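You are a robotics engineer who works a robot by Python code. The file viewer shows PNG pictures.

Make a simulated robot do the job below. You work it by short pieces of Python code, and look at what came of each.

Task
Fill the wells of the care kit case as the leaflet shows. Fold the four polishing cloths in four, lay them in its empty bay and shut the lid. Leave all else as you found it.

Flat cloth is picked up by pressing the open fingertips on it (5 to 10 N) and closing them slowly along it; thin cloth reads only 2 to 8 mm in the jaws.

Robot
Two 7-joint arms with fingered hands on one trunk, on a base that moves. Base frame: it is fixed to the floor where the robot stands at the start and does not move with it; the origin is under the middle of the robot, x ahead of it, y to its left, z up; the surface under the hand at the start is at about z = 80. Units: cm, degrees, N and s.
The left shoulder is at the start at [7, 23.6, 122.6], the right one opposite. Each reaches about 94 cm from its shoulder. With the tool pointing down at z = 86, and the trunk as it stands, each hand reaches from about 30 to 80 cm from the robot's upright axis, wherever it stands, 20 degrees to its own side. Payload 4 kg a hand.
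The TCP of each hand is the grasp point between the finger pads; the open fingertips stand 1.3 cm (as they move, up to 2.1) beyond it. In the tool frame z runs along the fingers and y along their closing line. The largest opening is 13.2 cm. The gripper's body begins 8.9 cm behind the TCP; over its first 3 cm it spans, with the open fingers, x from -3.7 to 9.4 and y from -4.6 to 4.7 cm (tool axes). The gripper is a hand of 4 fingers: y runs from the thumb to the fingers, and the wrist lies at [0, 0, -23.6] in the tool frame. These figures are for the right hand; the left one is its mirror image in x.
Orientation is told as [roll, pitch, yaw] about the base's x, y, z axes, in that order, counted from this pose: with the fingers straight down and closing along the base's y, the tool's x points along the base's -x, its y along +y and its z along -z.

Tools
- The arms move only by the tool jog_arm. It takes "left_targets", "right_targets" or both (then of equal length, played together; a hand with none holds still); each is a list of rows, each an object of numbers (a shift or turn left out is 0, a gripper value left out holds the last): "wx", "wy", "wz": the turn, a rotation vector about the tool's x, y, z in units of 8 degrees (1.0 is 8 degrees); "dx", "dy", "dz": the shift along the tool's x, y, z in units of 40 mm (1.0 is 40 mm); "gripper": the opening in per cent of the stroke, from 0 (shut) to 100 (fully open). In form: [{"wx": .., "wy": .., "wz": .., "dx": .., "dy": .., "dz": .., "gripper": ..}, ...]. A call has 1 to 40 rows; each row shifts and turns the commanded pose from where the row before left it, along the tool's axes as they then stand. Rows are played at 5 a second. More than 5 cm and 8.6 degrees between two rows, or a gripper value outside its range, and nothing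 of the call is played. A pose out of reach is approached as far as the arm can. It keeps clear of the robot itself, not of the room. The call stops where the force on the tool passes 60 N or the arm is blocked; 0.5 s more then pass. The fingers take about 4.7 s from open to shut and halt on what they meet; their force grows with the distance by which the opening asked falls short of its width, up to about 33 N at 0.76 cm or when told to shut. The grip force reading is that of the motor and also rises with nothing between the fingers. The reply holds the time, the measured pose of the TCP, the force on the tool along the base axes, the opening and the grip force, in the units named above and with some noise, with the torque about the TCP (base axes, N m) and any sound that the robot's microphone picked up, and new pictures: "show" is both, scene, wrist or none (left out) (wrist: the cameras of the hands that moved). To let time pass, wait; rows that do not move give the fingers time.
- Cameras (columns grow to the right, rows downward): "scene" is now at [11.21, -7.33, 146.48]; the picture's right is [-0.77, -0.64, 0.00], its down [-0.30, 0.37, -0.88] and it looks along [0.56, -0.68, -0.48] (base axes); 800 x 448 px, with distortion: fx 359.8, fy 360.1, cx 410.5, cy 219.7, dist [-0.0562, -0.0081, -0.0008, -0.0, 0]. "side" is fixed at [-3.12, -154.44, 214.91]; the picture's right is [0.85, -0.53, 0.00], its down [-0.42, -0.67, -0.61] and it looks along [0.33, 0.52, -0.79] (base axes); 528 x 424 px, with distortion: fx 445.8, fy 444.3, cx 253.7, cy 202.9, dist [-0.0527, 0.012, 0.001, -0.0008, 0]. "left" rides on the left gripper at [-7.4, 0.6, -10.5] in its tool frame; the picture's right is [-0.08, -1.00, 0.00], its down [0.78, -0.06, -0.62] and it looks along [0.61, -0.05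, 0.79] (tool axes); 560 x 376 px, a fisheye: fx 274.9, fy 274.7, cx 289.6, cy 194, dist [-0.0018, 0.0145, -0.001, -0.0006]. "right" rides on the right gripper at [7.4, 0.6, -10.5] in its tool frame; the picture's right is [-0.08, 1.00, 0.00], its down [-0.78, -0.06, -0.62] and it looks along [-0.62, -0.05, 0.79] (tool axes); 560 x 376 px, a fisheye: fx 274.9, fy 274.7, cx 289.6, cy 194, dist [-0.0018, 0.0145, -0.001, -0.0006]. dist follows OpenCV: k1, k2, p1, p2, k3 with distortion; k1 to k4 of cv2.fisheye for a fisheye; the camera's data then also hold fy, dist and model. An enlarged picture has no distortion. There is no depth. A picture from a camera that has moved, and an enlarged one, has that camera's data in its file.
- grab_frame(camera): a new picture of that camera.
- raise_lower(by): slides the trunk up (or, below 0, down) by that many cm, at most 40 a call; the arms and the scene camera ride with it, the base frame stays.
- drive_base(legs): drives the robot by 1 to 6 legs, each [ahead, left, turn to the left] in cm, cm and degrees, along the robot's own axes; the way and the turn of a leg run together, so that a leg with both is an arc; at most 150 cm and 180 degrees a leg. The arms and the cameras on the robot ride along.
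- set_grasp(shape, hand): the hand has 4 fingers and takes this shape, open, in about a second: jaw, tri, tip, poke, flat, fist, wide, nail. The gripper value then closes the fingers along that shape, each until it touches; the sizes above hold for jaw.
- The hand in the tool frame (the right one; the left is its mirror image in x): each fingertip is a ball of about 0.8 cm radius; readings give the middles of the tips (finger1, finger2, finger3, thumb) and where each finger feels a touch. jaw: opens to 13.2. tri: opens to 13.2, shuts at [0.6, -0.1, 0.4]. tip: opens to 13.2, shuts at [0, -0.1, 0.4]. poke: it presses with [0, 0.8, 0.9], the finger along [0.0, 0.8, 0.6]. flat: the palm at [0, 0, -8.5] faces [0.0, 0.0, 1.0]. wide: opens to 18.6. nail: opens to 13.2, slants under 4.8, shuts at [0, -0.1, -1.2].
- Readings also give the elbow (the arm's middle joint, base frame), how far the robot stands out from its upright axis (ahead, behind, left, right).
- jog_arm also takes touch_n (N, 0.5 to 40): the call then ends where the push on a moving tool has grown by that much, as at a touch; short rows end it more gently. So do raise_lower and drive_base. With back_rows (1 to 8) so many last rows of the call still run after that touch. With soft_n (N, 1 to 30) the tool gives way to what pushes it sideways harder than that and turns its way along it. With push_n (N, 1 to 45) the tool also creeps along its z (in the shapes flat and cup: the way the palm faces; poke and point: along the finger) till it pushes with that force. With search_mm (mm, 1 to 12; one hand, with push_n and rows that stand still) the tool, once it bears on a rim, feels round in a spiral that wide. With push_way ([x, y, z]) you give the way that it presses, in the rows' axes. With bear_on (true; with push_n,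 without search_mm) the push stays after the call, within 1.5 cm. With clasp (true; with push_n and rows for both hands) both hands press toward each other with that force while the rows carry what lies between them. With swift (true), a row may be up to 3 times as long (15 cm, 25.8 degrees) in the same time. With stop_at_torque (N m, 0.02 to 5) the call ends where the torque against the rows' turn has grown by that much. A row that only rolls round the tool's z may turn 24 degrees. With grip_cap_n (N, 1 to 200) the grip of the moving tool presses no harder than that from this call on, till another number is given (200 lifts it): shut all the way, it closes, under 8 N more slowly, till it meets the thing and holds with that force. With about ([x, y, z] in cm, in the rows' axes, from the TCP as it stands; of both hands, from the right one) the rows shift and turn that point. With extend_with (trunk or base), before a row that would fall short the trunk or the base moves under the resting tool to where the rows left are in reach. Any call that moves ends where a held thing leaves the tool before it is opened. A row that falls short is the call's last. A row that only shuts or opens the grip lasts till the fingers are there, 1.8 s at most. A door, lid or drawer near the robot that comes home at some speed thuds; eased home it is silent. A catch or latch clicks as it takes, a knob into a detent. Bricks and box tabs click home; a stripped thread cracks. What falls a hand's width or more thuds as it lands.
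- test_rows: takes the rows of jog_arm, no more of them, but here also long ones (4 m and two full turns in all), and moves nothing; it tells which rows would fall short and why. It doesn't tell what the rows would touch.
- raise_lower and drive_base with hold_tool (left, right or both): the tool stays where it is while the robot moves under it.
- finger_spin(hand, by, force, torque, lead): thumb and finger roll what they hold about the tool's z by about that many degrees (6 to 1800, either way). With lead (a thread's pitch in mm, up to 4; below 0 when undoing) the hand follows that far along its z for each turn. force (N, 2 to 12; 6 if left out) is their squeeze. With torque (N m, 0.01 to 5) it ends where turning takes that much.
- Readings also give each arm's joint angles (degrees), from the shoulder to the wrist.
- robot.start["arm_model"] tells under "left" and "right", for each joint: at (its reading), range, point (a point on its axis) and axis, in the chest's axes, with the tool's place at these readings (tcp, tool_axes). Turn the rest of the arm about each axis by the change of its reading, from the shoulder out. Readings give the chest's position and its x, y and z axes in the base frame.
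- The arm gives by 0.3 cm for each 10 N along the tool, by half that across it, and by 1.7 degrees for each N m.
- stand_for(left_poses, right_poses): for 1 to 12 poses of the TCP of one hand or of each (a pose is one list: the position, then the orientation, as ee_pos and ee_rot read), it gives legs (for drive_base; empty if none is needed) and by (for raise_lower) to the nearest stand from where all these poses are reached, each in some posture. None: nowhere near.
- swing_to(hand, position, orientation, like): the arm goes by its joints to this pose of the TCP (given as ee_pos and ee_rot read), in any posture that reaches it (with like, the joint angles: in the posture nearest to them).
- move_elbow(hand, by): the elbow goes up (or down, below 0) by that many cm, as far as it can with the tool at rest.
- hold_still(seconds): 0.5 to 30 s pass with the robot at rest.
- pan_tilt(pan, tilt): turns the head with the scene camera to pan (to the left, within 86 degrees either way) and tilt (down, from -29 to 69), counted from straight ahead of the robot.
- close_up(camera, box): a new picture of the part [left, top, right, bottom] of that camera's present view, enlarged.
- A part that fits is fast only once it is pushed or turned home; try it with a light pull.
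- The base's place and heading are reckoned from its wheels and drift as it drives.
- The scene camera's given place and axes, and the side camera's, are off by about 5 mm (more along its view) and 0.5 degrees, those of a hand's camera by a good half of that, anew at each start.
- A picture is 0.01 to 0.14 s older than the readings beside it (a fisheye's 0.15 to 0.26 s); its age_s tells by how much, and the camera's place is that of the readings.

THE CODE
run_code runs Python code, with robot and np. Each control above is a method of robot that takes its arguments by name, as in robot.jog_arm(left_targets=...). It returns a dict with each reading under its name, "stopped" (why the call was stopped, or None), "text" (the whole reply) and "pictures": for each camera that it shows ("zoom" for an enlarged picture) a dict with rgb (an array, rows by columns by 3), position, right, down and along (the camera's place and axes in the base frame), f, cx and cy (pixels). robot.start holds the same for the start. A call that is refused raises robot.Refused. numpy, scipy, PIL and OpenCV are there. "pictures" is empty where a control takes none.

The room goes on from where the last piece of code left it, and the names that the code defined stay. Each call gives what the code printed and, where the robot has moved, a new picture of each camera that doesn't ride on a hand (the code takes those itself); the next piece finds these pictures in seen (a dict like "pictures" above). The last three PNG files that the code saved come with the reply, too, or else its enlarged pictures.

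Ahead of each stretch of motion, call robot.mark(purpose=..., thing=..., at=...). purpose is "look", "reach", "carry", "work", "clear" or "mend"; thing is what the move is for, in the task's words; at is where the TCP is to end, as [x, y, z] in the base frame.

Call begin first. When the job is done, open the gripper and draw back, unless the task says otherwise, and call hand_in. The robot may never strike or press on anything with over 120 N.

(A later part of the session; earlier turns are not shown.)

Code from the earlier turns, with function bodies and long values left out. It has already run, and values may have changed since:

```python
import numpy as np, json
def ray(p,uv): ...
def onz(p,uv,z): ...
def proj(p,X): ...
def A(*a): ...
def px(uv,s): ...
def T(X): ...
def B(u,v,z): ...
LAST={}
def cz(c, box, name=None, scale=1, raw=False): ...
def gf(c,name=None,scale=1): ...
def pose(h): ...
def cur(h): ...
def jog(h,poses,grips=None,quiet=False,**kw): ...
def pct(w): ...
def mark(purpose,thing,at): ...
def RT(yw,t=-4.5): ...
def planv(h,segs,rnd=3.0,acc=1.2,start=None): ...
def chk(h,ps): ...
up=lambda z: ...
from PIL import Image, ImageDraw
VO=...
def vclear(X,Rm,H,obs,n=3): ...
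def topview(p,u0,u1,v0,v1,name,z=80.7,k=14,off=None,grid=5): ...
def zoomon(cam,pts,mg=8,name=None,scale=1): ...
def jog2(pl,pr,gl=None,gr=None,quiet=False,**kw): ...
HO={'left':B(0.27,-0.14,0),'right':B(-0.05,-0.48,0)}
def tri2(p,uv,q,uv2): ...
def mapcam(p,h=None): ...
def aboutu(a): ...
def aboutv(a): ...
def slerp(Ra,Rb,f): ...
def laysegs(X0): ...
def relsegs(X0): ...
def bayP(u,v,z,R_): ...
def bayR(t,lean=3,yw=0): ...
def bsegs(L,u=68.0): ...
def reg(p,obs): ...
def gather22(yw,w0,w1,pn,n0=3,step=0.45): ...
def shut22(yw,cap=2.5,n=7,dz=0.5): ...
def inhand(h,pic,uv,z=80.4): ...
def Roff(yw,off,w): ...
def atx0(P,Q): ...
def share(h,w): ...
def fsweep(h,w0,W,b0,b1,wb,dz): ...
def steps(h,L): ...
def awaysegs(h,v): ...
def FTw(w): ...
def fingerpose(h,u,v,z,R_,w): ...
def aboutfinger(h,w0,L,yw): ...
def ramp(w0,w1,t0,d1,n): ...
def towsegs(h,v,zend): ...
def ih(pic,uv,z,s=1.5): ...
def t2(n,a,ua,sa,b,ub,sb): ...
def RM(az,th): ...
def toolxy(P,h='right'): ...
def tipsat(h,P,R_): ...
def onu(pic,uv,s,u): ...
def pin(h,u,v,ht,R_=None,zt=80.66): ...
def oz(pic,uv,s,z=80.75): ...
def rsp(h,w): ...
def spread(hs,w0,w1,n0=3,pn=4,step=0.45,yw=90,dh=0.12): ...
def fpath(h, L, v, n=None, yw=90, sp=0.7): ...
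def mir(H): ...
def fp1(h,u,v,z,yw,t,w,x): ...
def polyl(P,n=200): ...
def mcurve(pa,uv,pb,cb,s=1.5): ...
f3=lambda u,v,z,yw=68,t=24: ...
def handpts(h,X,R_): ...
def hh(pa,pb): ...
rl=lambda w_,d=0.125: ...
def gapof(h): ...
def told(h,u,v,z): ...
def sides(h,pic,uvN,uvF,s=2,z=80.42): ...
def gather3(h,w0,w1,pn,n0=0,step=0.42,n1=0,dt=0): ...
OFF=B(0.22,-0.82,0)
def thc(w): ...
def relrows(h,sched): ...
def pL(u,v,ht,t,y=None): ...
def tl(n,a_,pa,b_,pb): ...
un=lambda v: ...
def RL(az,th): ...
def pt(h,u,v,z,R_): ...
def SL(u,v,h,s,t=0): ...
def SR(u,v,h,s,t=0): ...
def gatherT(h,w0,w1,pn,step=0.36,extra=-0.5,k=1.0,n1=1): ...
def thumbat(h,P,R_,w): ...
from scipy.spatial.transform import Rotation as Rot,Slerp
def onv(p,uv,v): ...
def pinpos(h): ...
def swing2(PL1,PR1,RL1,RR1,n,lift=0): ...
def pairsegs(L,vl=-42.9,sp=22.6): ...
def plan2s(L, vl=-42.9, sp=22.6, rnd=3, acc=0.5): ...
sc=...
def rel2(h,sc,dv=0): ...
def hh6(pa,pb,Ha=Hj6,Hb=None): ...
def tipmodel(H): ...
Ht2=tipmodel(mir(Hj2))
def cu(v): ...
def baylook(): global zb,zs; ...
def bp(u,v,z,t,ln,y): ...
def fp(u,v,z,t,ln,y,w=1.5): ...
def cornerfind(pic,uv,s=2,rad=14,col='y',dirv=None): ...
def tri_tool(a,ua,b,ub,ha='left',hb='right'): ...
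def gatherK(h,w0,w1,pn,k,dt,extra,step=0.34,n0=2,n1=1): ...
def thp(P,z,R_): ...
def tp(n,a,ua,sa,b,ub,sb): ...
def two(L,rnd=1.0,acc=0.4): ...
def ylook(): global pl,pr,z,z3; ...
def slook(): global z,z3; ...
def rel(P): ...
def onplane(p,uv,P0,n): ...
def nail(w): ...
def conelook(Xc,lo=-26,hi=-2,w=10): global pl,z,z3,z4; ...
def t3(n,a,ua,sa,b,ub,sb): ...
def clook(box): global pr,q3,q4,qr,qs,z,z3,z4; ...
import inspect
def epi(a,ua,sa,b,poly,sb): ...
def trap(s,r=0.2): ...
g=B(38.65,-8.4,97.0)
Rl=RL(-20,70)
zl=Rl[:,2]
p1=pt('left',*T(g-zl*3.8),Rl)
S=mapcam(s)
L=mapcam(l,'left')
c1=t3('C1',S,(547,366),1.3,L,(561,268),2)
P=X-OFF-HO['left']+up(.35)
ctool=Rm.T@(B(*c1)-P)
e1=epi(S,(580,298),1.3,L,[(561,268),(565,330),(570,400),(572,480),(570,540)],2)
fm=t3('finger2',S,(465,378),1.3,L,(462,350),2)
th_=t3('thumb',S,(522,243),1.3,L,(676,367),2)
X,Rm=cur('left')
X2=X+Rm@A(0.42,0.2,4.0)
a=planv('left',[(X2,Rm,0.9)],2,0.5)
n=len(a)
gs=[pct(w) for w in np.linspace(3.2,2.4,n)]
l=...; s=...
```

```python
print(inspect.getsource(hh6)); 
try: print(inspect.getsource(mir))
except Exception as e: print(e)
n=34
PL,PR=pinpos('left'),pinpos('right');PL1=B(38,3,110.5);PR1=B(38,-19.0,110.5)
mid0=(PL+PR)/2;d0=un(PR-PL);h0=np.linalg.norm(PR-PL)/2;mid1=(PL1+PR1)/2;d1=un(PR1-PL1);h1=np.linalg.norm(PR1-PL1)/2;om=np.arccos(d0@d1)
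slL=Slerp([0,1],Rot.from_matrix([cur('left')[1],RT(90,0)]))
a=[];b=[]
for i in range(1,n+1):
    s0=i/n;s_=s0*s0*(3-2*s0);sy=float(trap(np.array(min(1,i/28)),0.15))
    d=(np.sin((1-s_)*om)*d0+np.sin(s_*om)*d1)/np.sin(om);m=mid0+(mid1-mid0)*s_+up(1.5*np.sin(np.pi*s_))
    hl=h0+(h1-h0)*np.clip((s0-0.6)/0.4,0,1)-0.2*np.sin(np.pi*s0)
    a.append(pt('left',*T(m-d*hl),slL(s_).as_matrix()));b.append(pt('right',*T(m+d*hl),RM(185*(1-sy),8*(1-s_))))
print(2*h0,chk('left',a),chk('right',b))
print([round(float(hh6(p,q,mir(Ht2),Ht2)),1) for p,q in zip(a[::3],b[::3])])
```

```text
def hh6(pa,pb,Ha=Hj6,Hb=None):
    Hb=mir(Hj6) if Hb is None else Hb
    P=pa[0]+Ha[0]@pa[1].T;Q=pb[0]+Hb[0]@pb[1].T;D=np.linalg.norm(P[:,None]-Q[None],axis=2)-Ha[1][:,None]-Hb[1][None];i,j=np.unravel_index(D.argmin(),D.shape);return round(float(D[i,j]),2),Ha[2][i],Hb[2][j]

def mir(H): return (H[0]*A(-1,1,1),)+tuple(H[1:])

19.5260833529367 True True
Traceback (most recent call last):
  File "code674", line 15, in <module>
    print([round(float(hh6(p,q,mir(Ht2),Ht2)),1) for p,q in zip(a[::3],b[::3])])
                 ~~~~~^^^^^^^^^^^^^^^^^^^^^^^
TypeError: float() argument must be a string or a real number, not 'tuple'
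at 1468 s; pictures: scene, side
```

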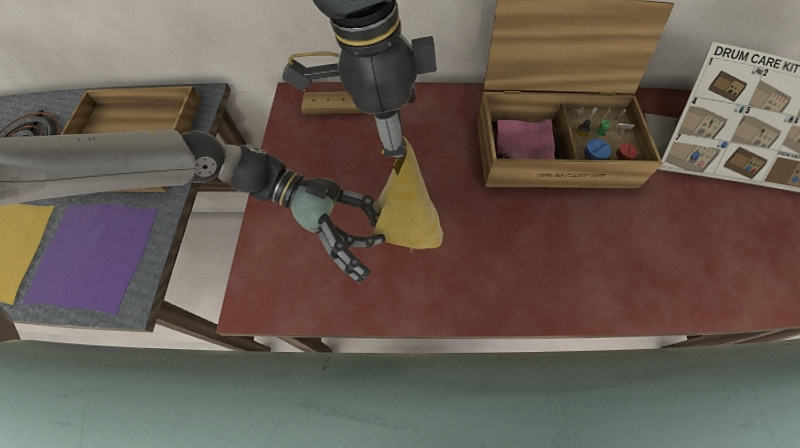

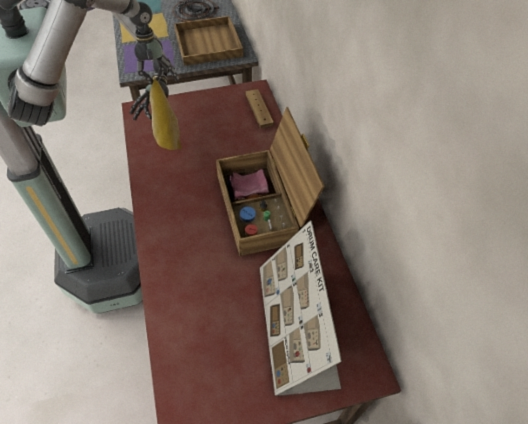

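```python
cl=[hh6(p,q,mir(Ht2),Ht2)[0] for p,q in zip(a,b)];print(cl)
if min(cl)>3 and chk('left',a) and chk('right',b):
    mark('mend','yellow polishing cloth',a[-1][0])
    r=jog2(a,b,[None]*n,[None]*n)
    print(gapof('left'),gapof('right'))
    l=gf('left');rr=gf('right')
    Image.fromarray(np.hstack([l['rgb'],rr['rgb']]).astype(np.uint8)).resize((1680,564),Image.LANCZOS).save('lr.png')
    s=zoomon('scene',[told('left',36,-24,113),told('left',36,8,113),told('left',36,8,84),told('left',36,-24,84)],10,'s.png',1.3)
    sd=zoomon('side',[told('left',32,-20,82),told('left',46,-20,82),told('left',46,4,117),told('left',32,4,117),told('left',32,-20,117)],6,'sd.png',1.5)
```

```text
[15.2, 15.26, 15.29, 15.15, 14.98, 14.81, 14.66, 14.52, 14.37, 14.14, 13.98, 13.82, 13.58, 13.47, 13.29, 13.08, 13.01, 13.08, 13.3, 13.64, 14.18, 14.88, 15.16, 14.8, 14.46, 14.14, 13.86, 13.62, 13.44, 13.31, 13.26, 13.27, 13.37, 13.54]
t=1474.8 stopped=None
 left T=[ 38.35   2.09 110.53] rot=[ 0.4   0.1  89.93] F=[-0.76  0.07 -0.1 ] w=0.0 gf=8.8 q=[ 124   40 -112  135  -72   19    2]
 right T=[ 38.25 -20.21 110.68] rot=[ 0.3   0.3  89.83] F=[ 0.23  0.28 -0.2 ] w=0.0 gf=8.3 q=[ 124   20 -110  127  -64   21   16]
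 left joints allow a turn about the tool's z of: [170.0, -170.0]
 right joints allow a turn about the tool's z of: [150.0, -190.0]
0.13 0.02
at 1476 s; pictures: scene, side, lr.png, s.png, sd.png
```

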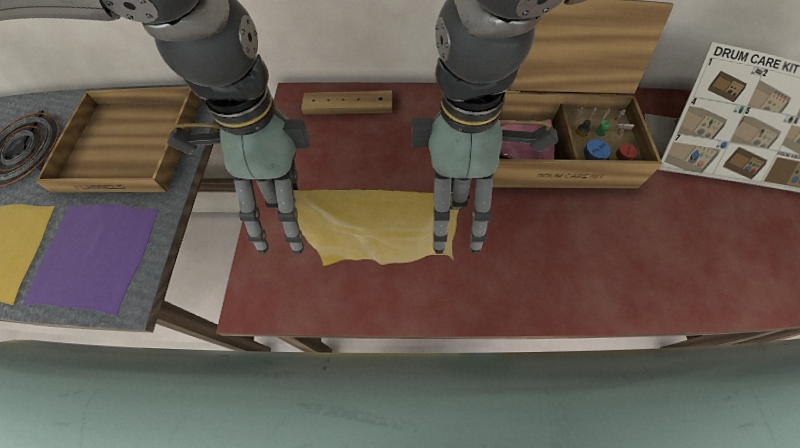

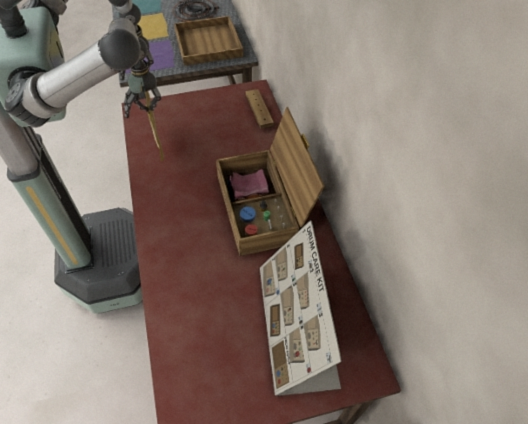

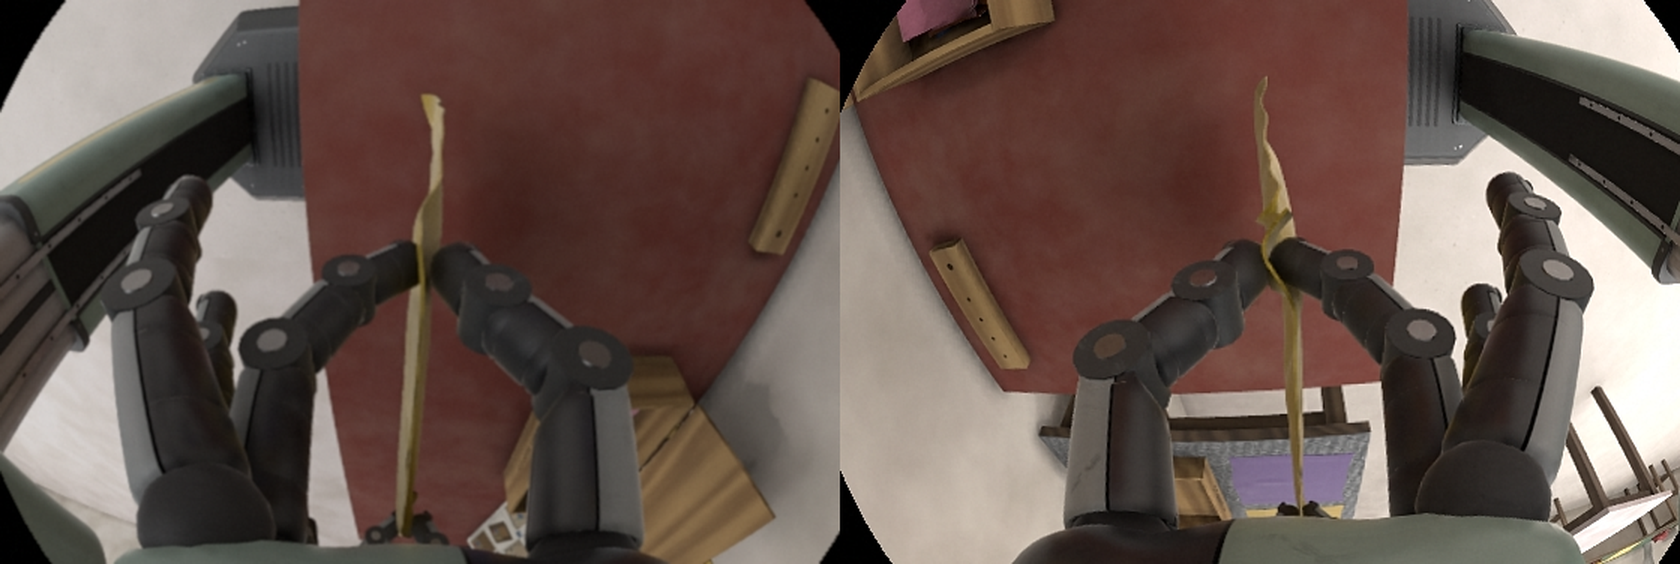

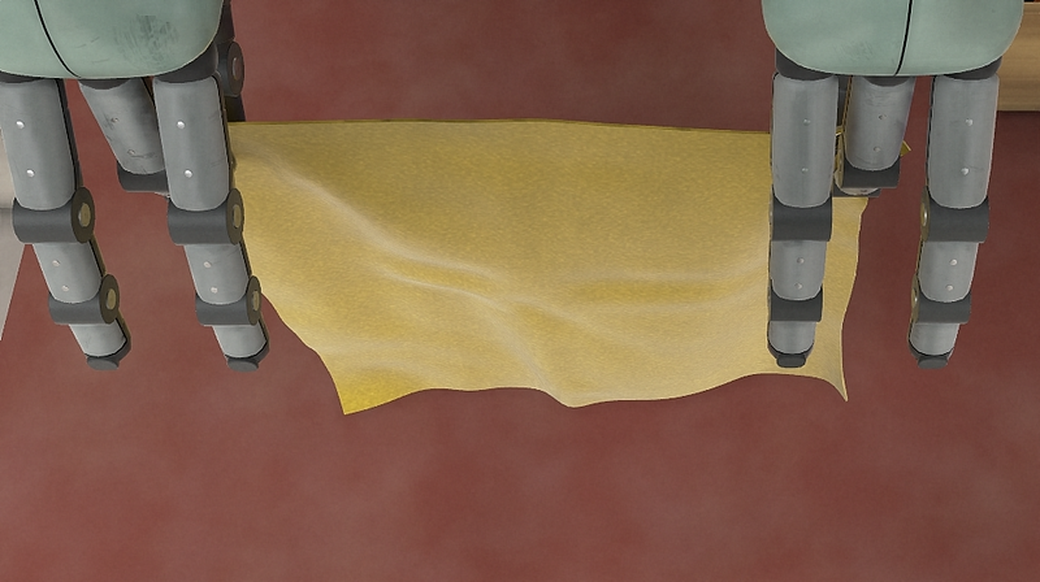

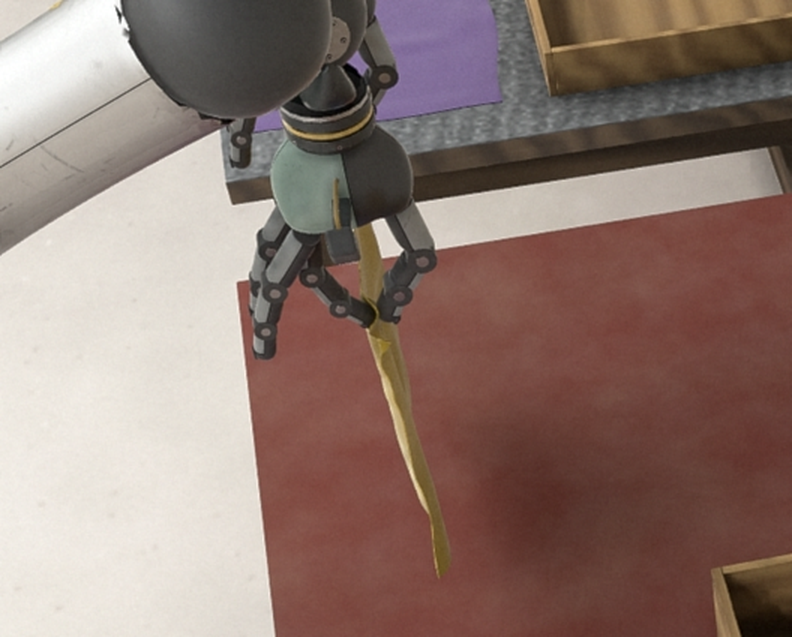

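```python
import linecache
ks=[k for k in linecache.cache if k.startswith('code')]
ks.sort(key=lambda k:int(k[4:]))
print(len(ks),ks[:2],ks[-2:])
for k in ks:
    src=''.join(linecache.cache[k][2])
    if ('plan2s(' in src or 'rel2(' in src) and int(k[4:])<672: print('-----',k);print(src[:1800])
print(sc)
S=mapcam(s);D=mapcam(sd);L=mapcam(l,'left');Rr=mapcam(rr,'right')
t3('BR',S,(847,401),1.3,D,(439,577),1.5);t3('BR',S,(847,401),1.3,Rr,(1266-840,77),1.5);t3('BL',S,(344,414),1.3,L,(422,95),1.5)
print(T(pinpos('left')),T(pinpos('right')))
```

```text
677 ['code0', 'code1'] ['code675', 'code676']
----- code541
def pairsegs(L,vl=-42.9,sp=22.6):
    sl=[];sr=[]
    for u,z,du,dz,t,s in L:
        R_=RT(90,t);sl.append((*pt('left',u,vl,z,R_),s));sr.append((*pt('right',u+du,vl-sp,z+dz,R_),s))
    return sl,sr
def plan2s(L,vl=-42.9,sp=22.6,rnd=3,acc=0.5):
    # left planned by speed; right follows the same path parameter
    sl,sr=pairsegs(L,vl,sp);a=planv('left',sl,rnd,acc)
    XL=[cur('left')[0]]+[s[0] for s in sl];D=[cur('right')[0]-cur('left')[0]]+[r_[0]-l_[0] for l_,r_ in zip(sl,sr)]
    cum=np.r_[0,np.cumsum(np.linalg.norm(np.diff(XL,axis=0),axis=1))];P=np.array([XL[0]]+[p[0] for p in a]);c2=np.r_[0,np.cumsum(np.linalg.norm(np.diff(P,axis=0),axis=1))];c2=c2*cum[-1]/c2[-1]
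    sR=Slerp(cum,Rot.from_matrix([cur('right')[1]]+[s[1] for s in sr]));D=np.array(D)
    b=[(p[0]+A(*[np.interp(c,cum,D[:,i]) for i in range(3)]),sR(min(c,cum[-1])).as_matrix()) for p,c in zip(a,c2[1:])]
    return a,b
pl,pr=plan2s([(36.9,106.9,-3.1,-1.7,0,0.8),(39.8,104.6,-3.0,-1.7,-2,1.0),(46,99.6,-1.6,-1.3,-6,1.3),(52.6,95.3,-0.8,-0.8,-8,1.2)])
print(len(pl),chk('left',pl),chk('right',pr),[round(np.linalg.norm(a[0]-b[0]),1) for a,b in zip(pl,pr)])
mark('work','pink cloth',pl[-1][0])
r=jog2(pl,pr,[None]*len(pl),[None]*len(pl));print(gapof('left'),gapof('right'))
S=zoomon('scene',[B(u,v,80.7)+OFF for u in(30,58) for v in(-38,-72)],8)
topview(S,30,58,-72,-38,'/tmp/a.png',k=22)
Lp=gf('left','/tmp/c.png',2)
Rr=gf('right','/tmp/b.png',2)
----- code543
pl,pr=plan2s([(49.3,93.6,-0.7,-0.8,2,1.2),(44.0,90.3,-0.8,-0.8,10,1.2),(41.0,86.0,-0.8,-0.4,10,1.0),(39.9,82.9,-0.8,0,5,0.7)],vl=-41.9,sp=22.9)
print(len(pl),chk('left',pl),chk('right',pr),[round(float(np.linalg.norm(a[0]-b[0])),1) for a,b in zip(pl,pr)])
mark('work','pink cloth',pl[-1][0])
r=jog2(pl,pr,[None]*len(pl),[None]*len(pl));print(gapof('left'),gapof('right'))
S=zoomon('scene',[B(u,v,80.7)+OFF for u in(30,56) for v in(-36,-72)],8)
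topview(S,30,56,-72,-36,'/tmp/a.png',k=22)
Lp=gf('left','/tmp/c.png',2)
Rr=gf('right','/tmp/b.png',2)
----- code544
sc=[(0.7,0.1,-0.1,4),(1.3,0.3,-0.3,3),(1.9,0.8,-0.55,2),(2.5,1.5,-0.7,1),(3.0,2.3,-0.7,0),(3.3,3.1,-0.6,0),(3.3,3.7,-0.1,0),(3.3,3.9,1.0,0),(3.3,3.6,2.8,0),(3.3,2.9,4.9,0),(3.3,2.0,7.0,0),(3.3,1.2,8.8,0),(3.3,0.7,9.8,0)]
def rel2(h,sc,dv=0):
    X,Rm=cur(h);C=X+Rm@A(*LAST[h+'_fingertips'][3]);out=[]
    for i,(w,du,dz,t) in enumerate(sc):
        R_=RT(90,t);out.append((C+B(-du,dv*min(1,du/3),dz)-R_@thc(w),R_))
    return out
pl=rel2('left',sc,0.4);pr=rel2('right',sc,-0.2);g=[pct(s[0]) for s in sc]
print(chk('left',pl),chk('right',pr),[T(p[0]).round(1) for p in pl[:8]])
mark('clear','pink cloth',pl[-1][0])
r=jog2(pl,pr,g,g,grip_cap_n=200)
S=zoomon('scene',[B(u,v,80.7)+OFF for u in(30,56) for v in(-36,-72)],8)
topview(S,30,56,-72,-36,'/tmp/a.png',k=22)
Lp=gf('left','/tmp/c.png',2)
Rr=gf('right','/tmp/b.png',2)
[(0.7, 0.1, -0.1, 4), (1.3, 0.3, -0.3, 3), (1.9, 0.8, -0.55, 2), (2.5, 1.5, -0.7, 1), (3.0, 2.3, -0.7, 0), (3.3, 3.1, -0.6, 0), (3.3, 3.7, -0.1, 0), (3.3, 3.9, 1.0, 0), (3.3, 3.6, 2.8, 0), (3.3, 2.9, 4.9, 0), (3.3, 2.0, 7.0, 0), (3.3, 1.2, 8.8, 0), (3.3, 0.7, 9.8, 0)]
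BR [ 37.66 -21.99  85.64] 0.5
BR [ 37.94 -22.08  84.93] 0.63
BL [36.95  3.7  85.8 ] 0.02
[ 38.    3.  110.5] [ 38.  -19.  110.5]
at 1476 s; pictures: none, as the robot has not moved
```

```python
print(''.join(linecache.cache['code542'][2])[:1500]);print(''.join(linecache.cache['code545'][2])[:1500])
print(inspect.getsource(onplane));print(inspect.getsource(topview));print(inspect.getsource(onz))
def onu(p,uv,u):
    d=ray(p,np.array(uv,float)).ravel();o=np.array(p['position']);n_=B(1,0,0);t=(u-o@n_)/(d@n_);return T(o+t*d)
for uv in [(232,123),(400,121),(540,120),(650,126),(768,131),(910,149),(866,205)]: print(uv,onu(S,px(uv,1.3),38.0))
```

```text
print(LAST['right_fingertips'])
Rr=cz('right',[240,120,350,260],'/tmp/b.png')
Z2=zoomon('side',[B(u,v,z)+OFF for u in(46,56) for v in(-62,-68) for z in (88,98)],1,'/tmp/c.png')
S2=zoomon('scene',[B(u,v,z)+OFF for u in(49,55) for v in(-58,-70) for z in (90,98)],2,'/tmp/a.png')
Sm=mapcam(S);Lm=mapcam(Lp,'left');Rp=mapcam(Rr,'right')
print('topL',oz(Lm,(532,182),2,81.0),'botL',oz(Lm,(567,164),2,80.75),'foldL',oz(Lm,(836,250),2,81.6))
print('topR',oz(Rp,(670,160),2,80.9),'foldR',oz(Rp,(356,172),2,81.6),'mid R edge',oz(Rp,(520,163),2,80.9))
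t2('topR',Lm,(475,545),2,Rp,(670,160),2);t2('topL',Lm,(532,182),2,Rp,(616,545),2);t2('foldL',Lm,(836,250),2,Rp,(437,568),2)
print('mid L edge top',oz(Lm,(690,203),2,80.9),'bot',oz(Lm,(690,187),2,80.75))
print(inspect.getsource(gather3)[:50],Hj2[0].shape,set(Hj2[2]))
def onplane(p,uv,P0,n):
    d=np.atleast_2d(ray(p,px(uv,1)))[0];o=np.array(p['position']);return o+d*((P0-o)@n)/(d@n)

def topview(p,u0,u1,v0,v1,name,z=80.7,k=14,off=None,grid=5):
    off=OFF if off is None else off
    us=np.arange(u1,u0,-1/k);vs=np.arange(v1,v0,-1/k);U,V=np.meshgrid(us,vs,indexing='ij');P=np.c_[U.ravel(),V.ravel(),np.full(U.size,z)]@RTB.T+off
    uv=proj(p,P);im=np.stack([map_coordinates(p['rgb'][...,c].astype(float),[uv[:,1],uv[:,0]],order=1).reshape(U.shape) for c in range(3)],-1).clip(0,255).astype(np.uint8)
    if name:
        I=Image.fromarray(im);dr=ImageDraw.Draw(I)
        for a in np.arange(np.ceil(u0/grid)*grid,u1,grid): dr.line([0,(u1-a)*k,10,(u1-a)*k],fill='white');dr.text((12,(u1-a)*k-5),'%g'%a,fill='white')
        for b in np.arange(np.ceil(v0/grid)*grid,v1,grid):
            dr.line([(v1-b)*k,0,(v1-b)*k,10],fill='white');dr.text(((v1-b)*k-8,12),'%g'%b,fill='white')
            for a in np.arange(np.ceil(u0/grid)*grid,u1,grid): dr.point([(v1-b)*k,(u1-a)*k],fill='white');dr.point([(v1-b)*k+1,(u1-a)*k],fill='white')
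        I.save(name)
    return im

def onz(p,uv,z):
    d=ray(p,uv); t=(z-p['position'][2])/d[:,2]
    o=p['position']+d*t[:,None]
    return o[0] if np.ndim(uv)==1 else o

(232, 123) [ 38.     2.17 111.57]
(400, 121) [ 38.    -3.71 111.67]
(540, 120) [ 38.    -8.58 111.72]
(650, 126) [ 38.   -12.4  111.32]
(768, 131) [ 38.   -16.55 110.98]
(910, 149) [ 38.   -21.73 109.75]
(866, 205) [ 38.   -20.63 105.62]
at 1476 s; pictures: none, as the robot has not moved
```

```python
pl,pr=plan2s([(37.2,107.2,0,0.3,0,0.8),(39.8,104.8,0,0.3,-2,1.0),(46,99.8,0,0.3,-6,1.3),(52.6,95.5,0,0.3,-8,1.2)],vl=3.0,sp=22.0)
ok=chk('left',pl) and chk('right',pr);print(len(pl),ok)
print([vclear(p[0]-OFF-HO['right']+up(.35),p[1],Ht2,VO,1) for p in pr[-3:]])
```

```text
23 True
[[(13.8, 'tDIP', 'front')], [(13.4, 'tDIP', 'front')], [(13.24, 'tDIP', 'front')]]
at 1476 s; pictures: scene, side
```

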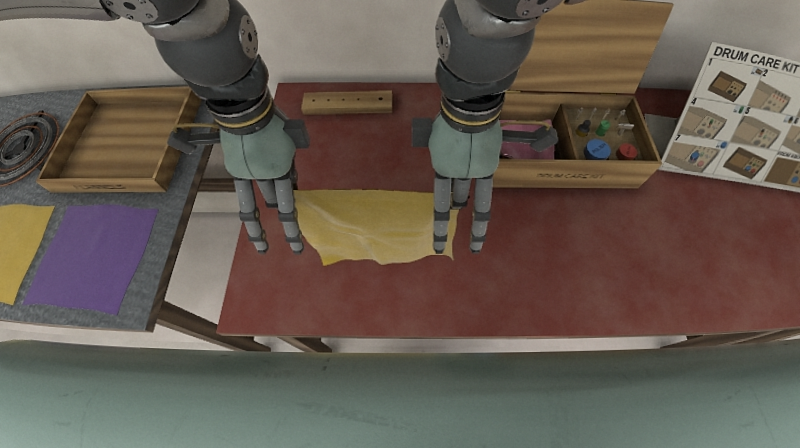

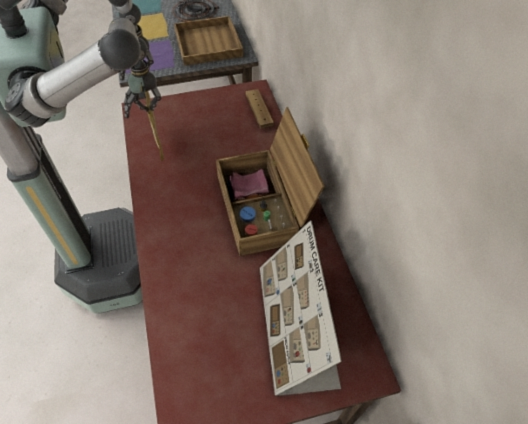

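```python
if ok:
    mark('work','yellow polishing cloth',pl[-1][0])
    r=jog2(pl,pr,[None]*len(pl),[None]*len(pl));print(gapof('left'),gapof('right'))
    s=zoomon('scene',[B(u,v,80.7)+OFF for u in(30,58) for v in(9,-27)],8)
    topview(s,30,58,-27,9,'a.png',k=24)
    l=gf('left','l.png',2);rr=gf('right','r.png',2)
```

```text
t=1481.2 stopped=None
 left T=[53.05  2.05 95.52] rot=[ 8.1   0.1  90.23] F=[-1.04 -0.02  0.6 ] w=0.0 gf=8.3 q=[ 103   24 -124   90  -65   19  -25]
 right T=[ 52.85 -20.37  95.97] rot=[ 7.7   0.1  90.13] F=[ 0.35 -0.1  -0.1 ] w=0.0 gf=9.2 q=[ 105    8 -127   85  -58   25  -14]
 left joints allow a turn about the tool's z of: [150.0, -200.0]
 right joints allow a turn about the tool's z of: [190.0, -170.0]
0.13 0.02
at 1482 s; pictures: scene, side, a.png, l.png, r.png
```

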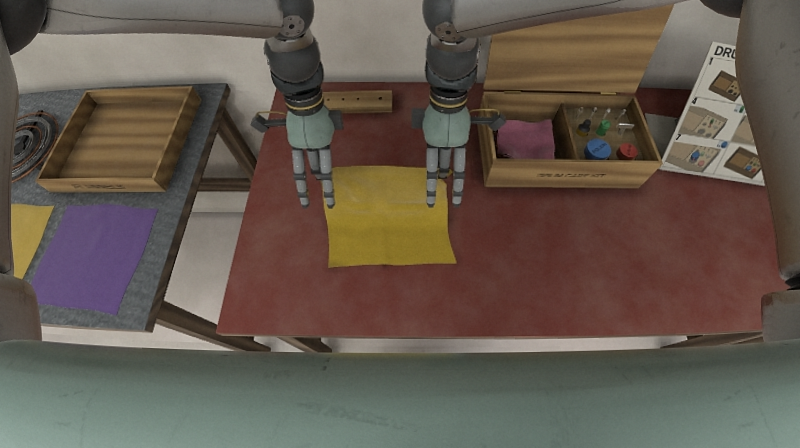

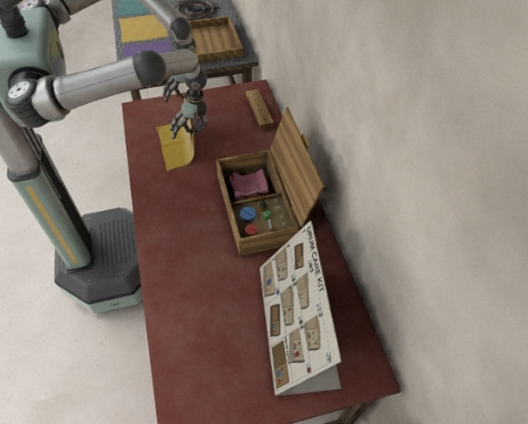

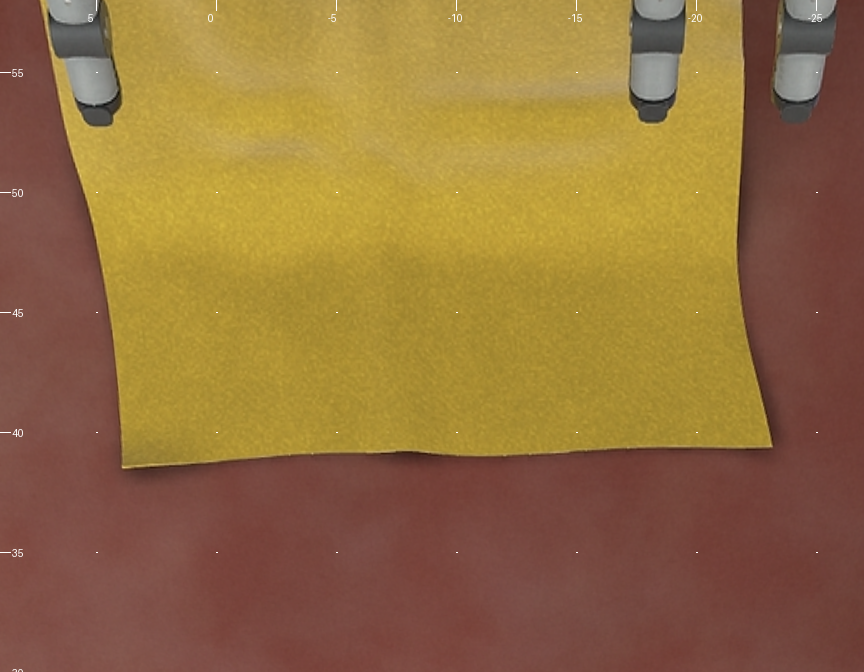

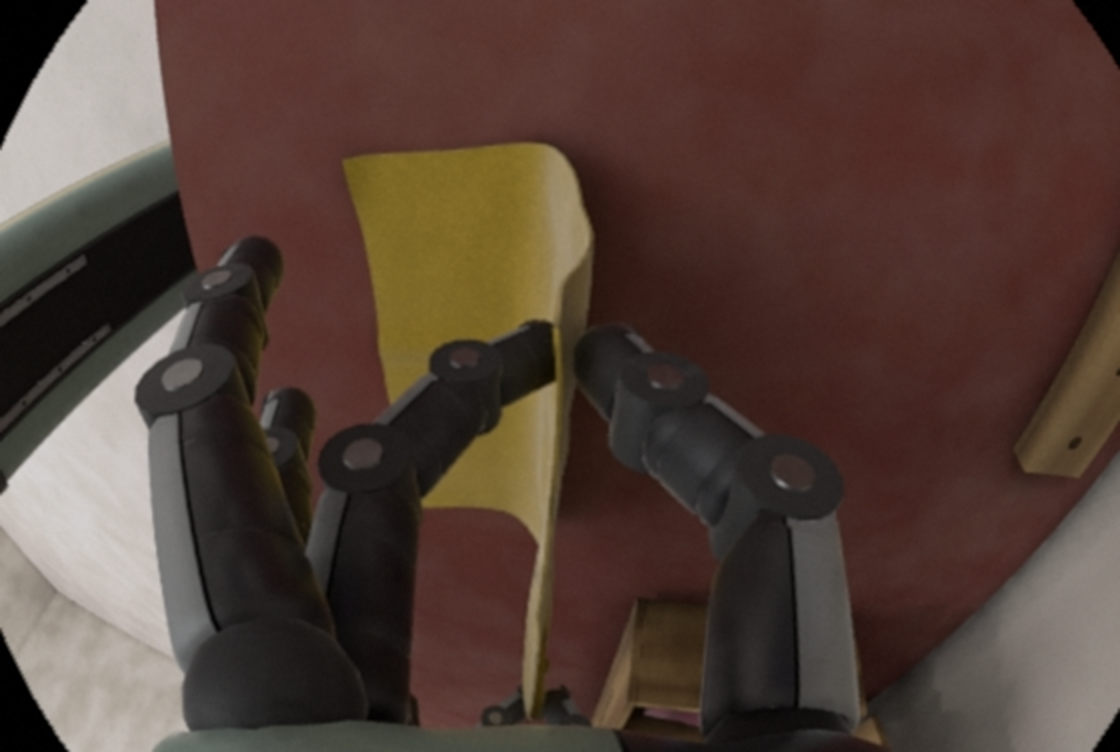

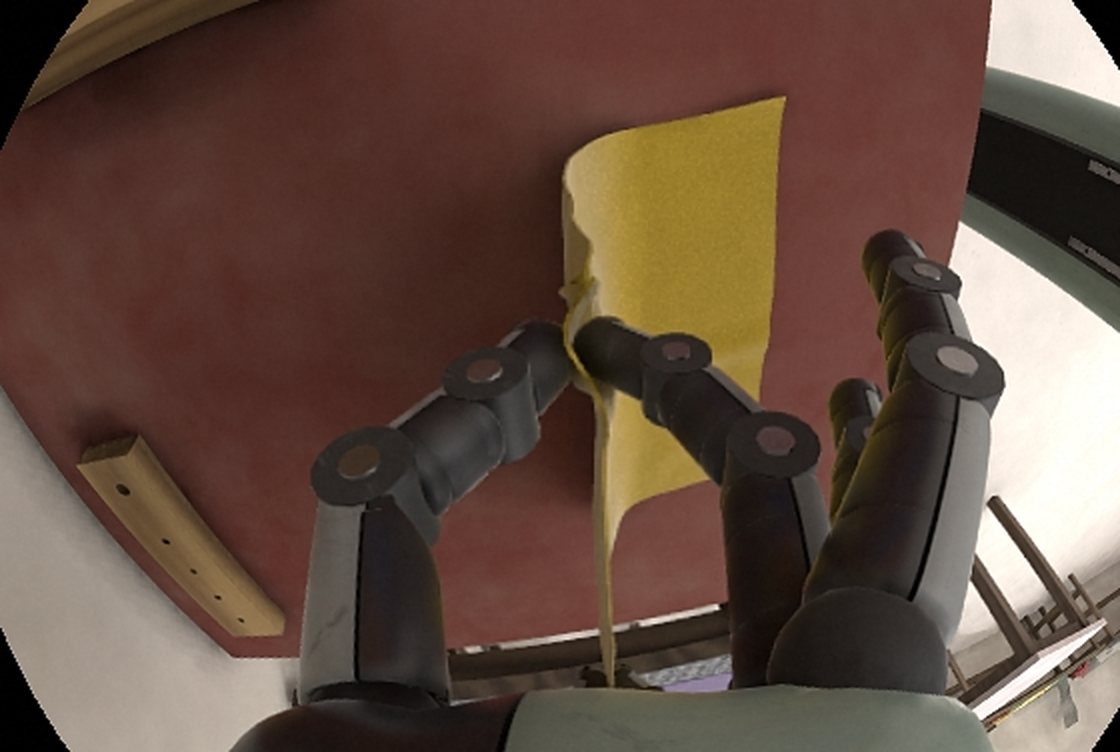

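```python
S=mapcam(s);L=mapcam(l,'left');Rr=mapcam(rr,'right')
def tv(x,y,u1=58,v1=9,k=24): return B(u1-y/k,v1-x/k,80.7)+OFF
for nm,xy,cam,uv in (('BL',(122,468),L,(343,159)),('BR',(772,447),Rr,(786,96))):
    uvs=proj(s,tv(*xy)[None])[0];P,e=tri2(S,uvs,cam,px(uv,2));print(nm,T(P),e,oz(cam,uv,2,80.75))
print('L edge',oz(L,(450,150),2,80.75),oz(L,(520,142),2,80.8));print('R edge',oz(Rr,(700,116),2,80.75),oz(Rr,(630,129),2,80.8))
lz=cz('left',[240,110,330,220],'l.png');rz=cz('right',[245,110,335,220],'r.png')
s2=zoomon('scene',[B(u,v,z)+OFF for u in(49,55) for v in(7,-24) for z in (90,98)],2,'s.png',1.5)
```

```text
BL [38.3   3.78 81.21] 0.32374627096979663 [38.18  3.36 80.75]
BR [ 39.3  -23.16  80.88] 0.22090823855373162 [ 39.3  -22.93  80.75]
L edge [44.3   4.02 80.75] [47.82  4.68 80.8 ]
R edge [ 44.07 -21.93  80.75] [ 47.66 -21.5   80.8 ]
at 1483 s; pictures: l.png, r.png, s.png
```

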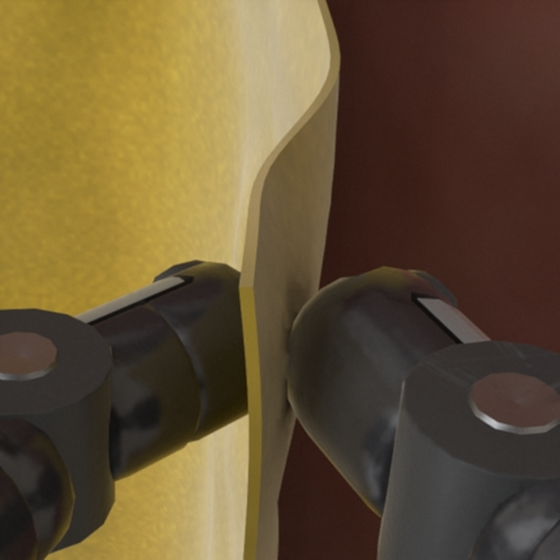

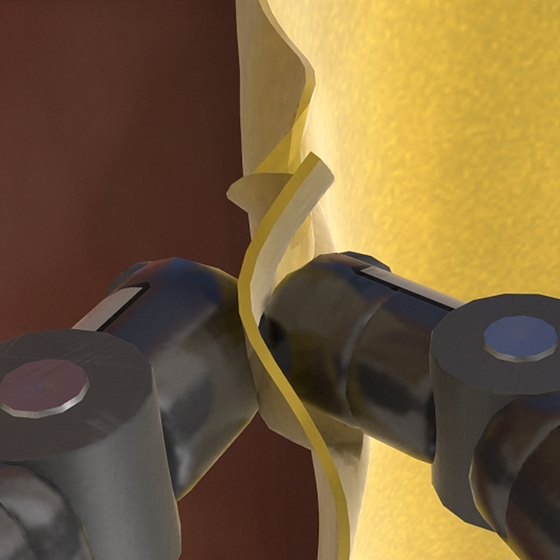

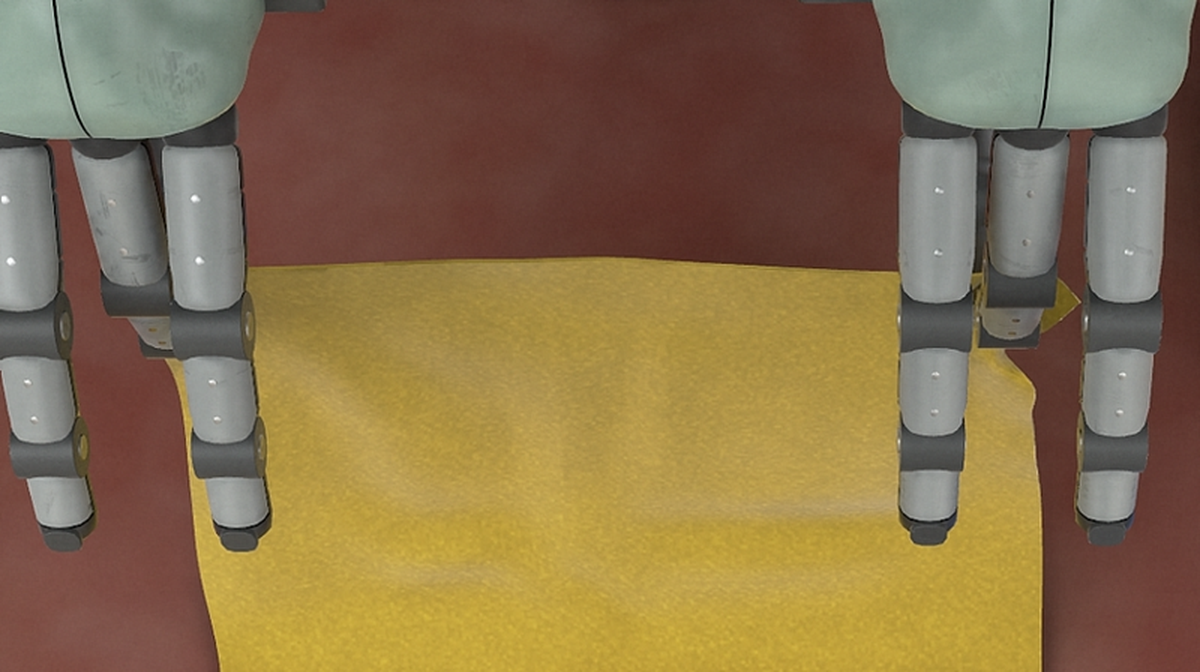

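```python
pl,pr=plan2s([(49.8,93.7,0.5,0.3,2,1.2),(45.0,90.3,1.0,0.2,10,1.2),(42.2,86.0,1.2,0.1,10,1.0),(41.1,82.9,1.25,0,5,0.7)],vl=1.7,sp=22.1)
ok=chk('left',pl) and chk('right',pr);print(len(pl),ok)
if ok:
    mark('work','yellow polishing cloth',pl[-1][0])
    r=jog2(pl,pr,[None]*len(pl),[None]*len(pl));print(gapof('left'),gapof('right'))
    s=zoomon('scene',[B(u,v,80.7)+OFF for u in(30,58) for v in(9,-27)],8)
    topview(s,30,58,-27,9,'a.png',k=24)
    l=gf('left','l.png',2);rr=gf('right','r.png',2)
```

```text
21 True
t=1487.8 stopped=None
 left T=[41.36  0.84 82.87] rot=[-4.9  -0.1  90.23] F=[-0.76 -0.24  0.  ] w=0.0 gf=8.4 q=[  86   31 -125  113  -55  -22  -12]
 right T=[ 42.46 -21.78  83.09] rot=[-5.2   0.1  89.93] F=[0.48 0.47 0.1 ] w=0.0 gf=8.3 q=[  89   14 -127  106  -54  -16   -1]
 left joints allow a turn about the tool's z of: [170.0, -190.0]
 right joints allow a turn about the tool's z of: [180.0, -180.0]
0.13 0.02
at 1489 s; pictures: scene, side, a.png, l.png, r.png
```

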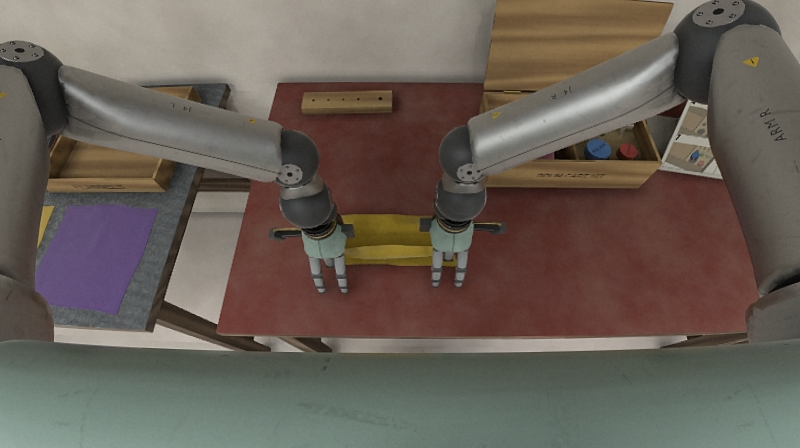

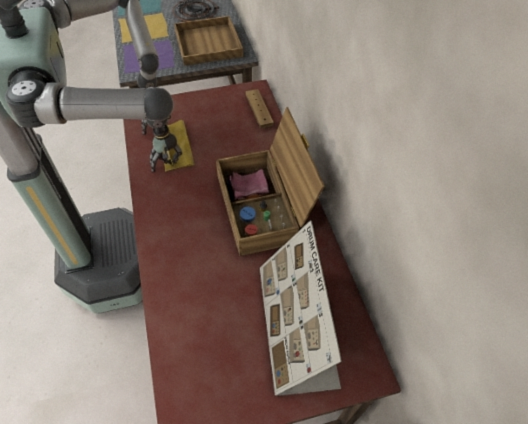

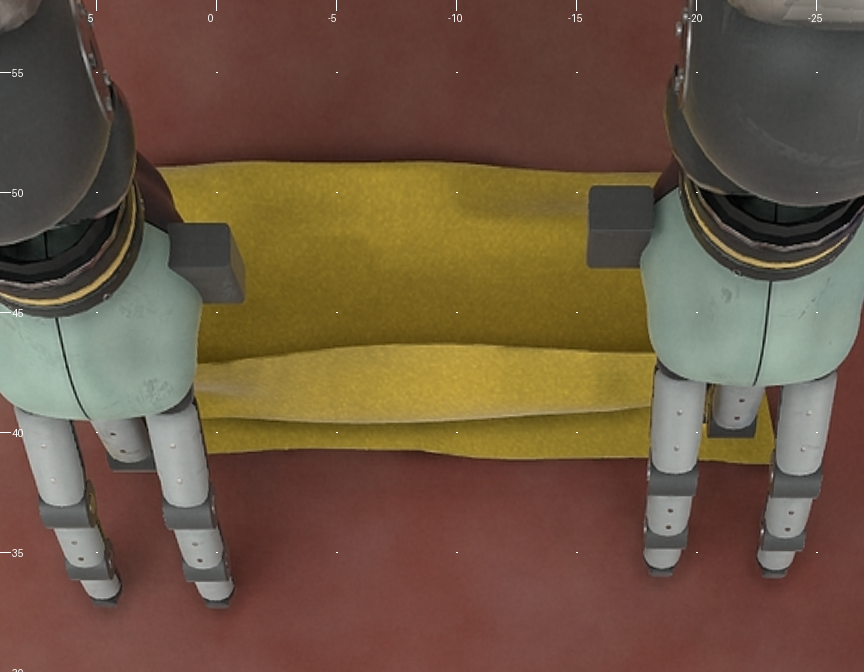

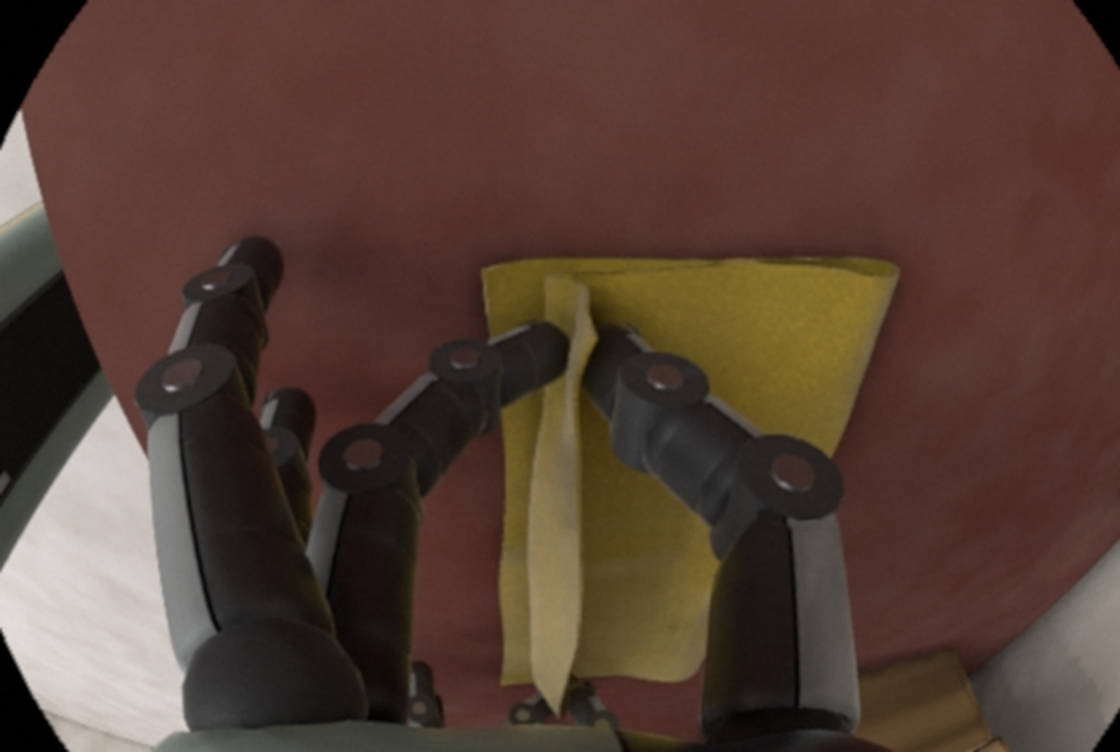

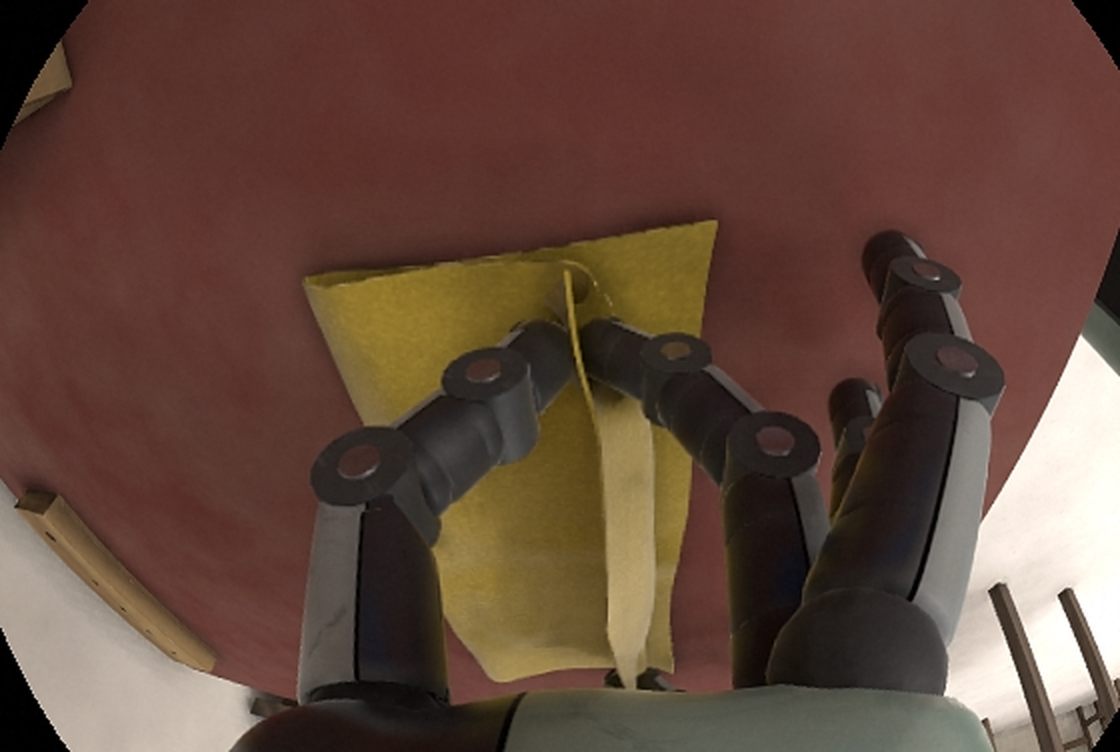

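```python
S=mapcam(s);L=mapcam(l,'left');Rr=mapcam(rr,'right')
print('BL',oz(L,(482,269),2,80.9),'foldL',oz(L,(899,268),2,81.2),'bendL',oz(L,(546,278),2,81.4))
print('BR',oz(Rr,(717,220),2,80.8),'foldR',oz(Rr,(304,279),2,81.2),'bendR',oz(Rr,(612,305),2,81.4))
t3('foldL',L,(899,268),2,Rr,(497,682),2);t3('BL',L,(482,269),2,Rr,(673,670),2);t3('BR',Rr,(717,220),2,L,(501,685),2)
sd=zoomon('side',[B(u,v,z)+OFF for u in(36,54) for v in(-24,-8) for z in (80,86)],2,'sd.png',1.8)
lz=cz('left',[225,100,465,210],'l.png',2);rz=cz('right',[140,90,380,200],'r.png',2)
```

```text
BL [38.81  3.24 80.9 ] foldL [50.73  4.34 81.2 ] bendL [40.43  3.27 81.4 ]
BR [ 38.74 -23.17  80.8 ] foldR [ 50.66 -22.46  81.2 ] bendR [ 41.55 -21.04  81.4 ]
foldL [50.02  4.67 81.99] 0.12
BL [38.83  3.35 81.14] 0.26
BR [ 38.8  -23.34  81.25] 0.03
at 1493 s; pictures: sd.png, l.png, r.png
```

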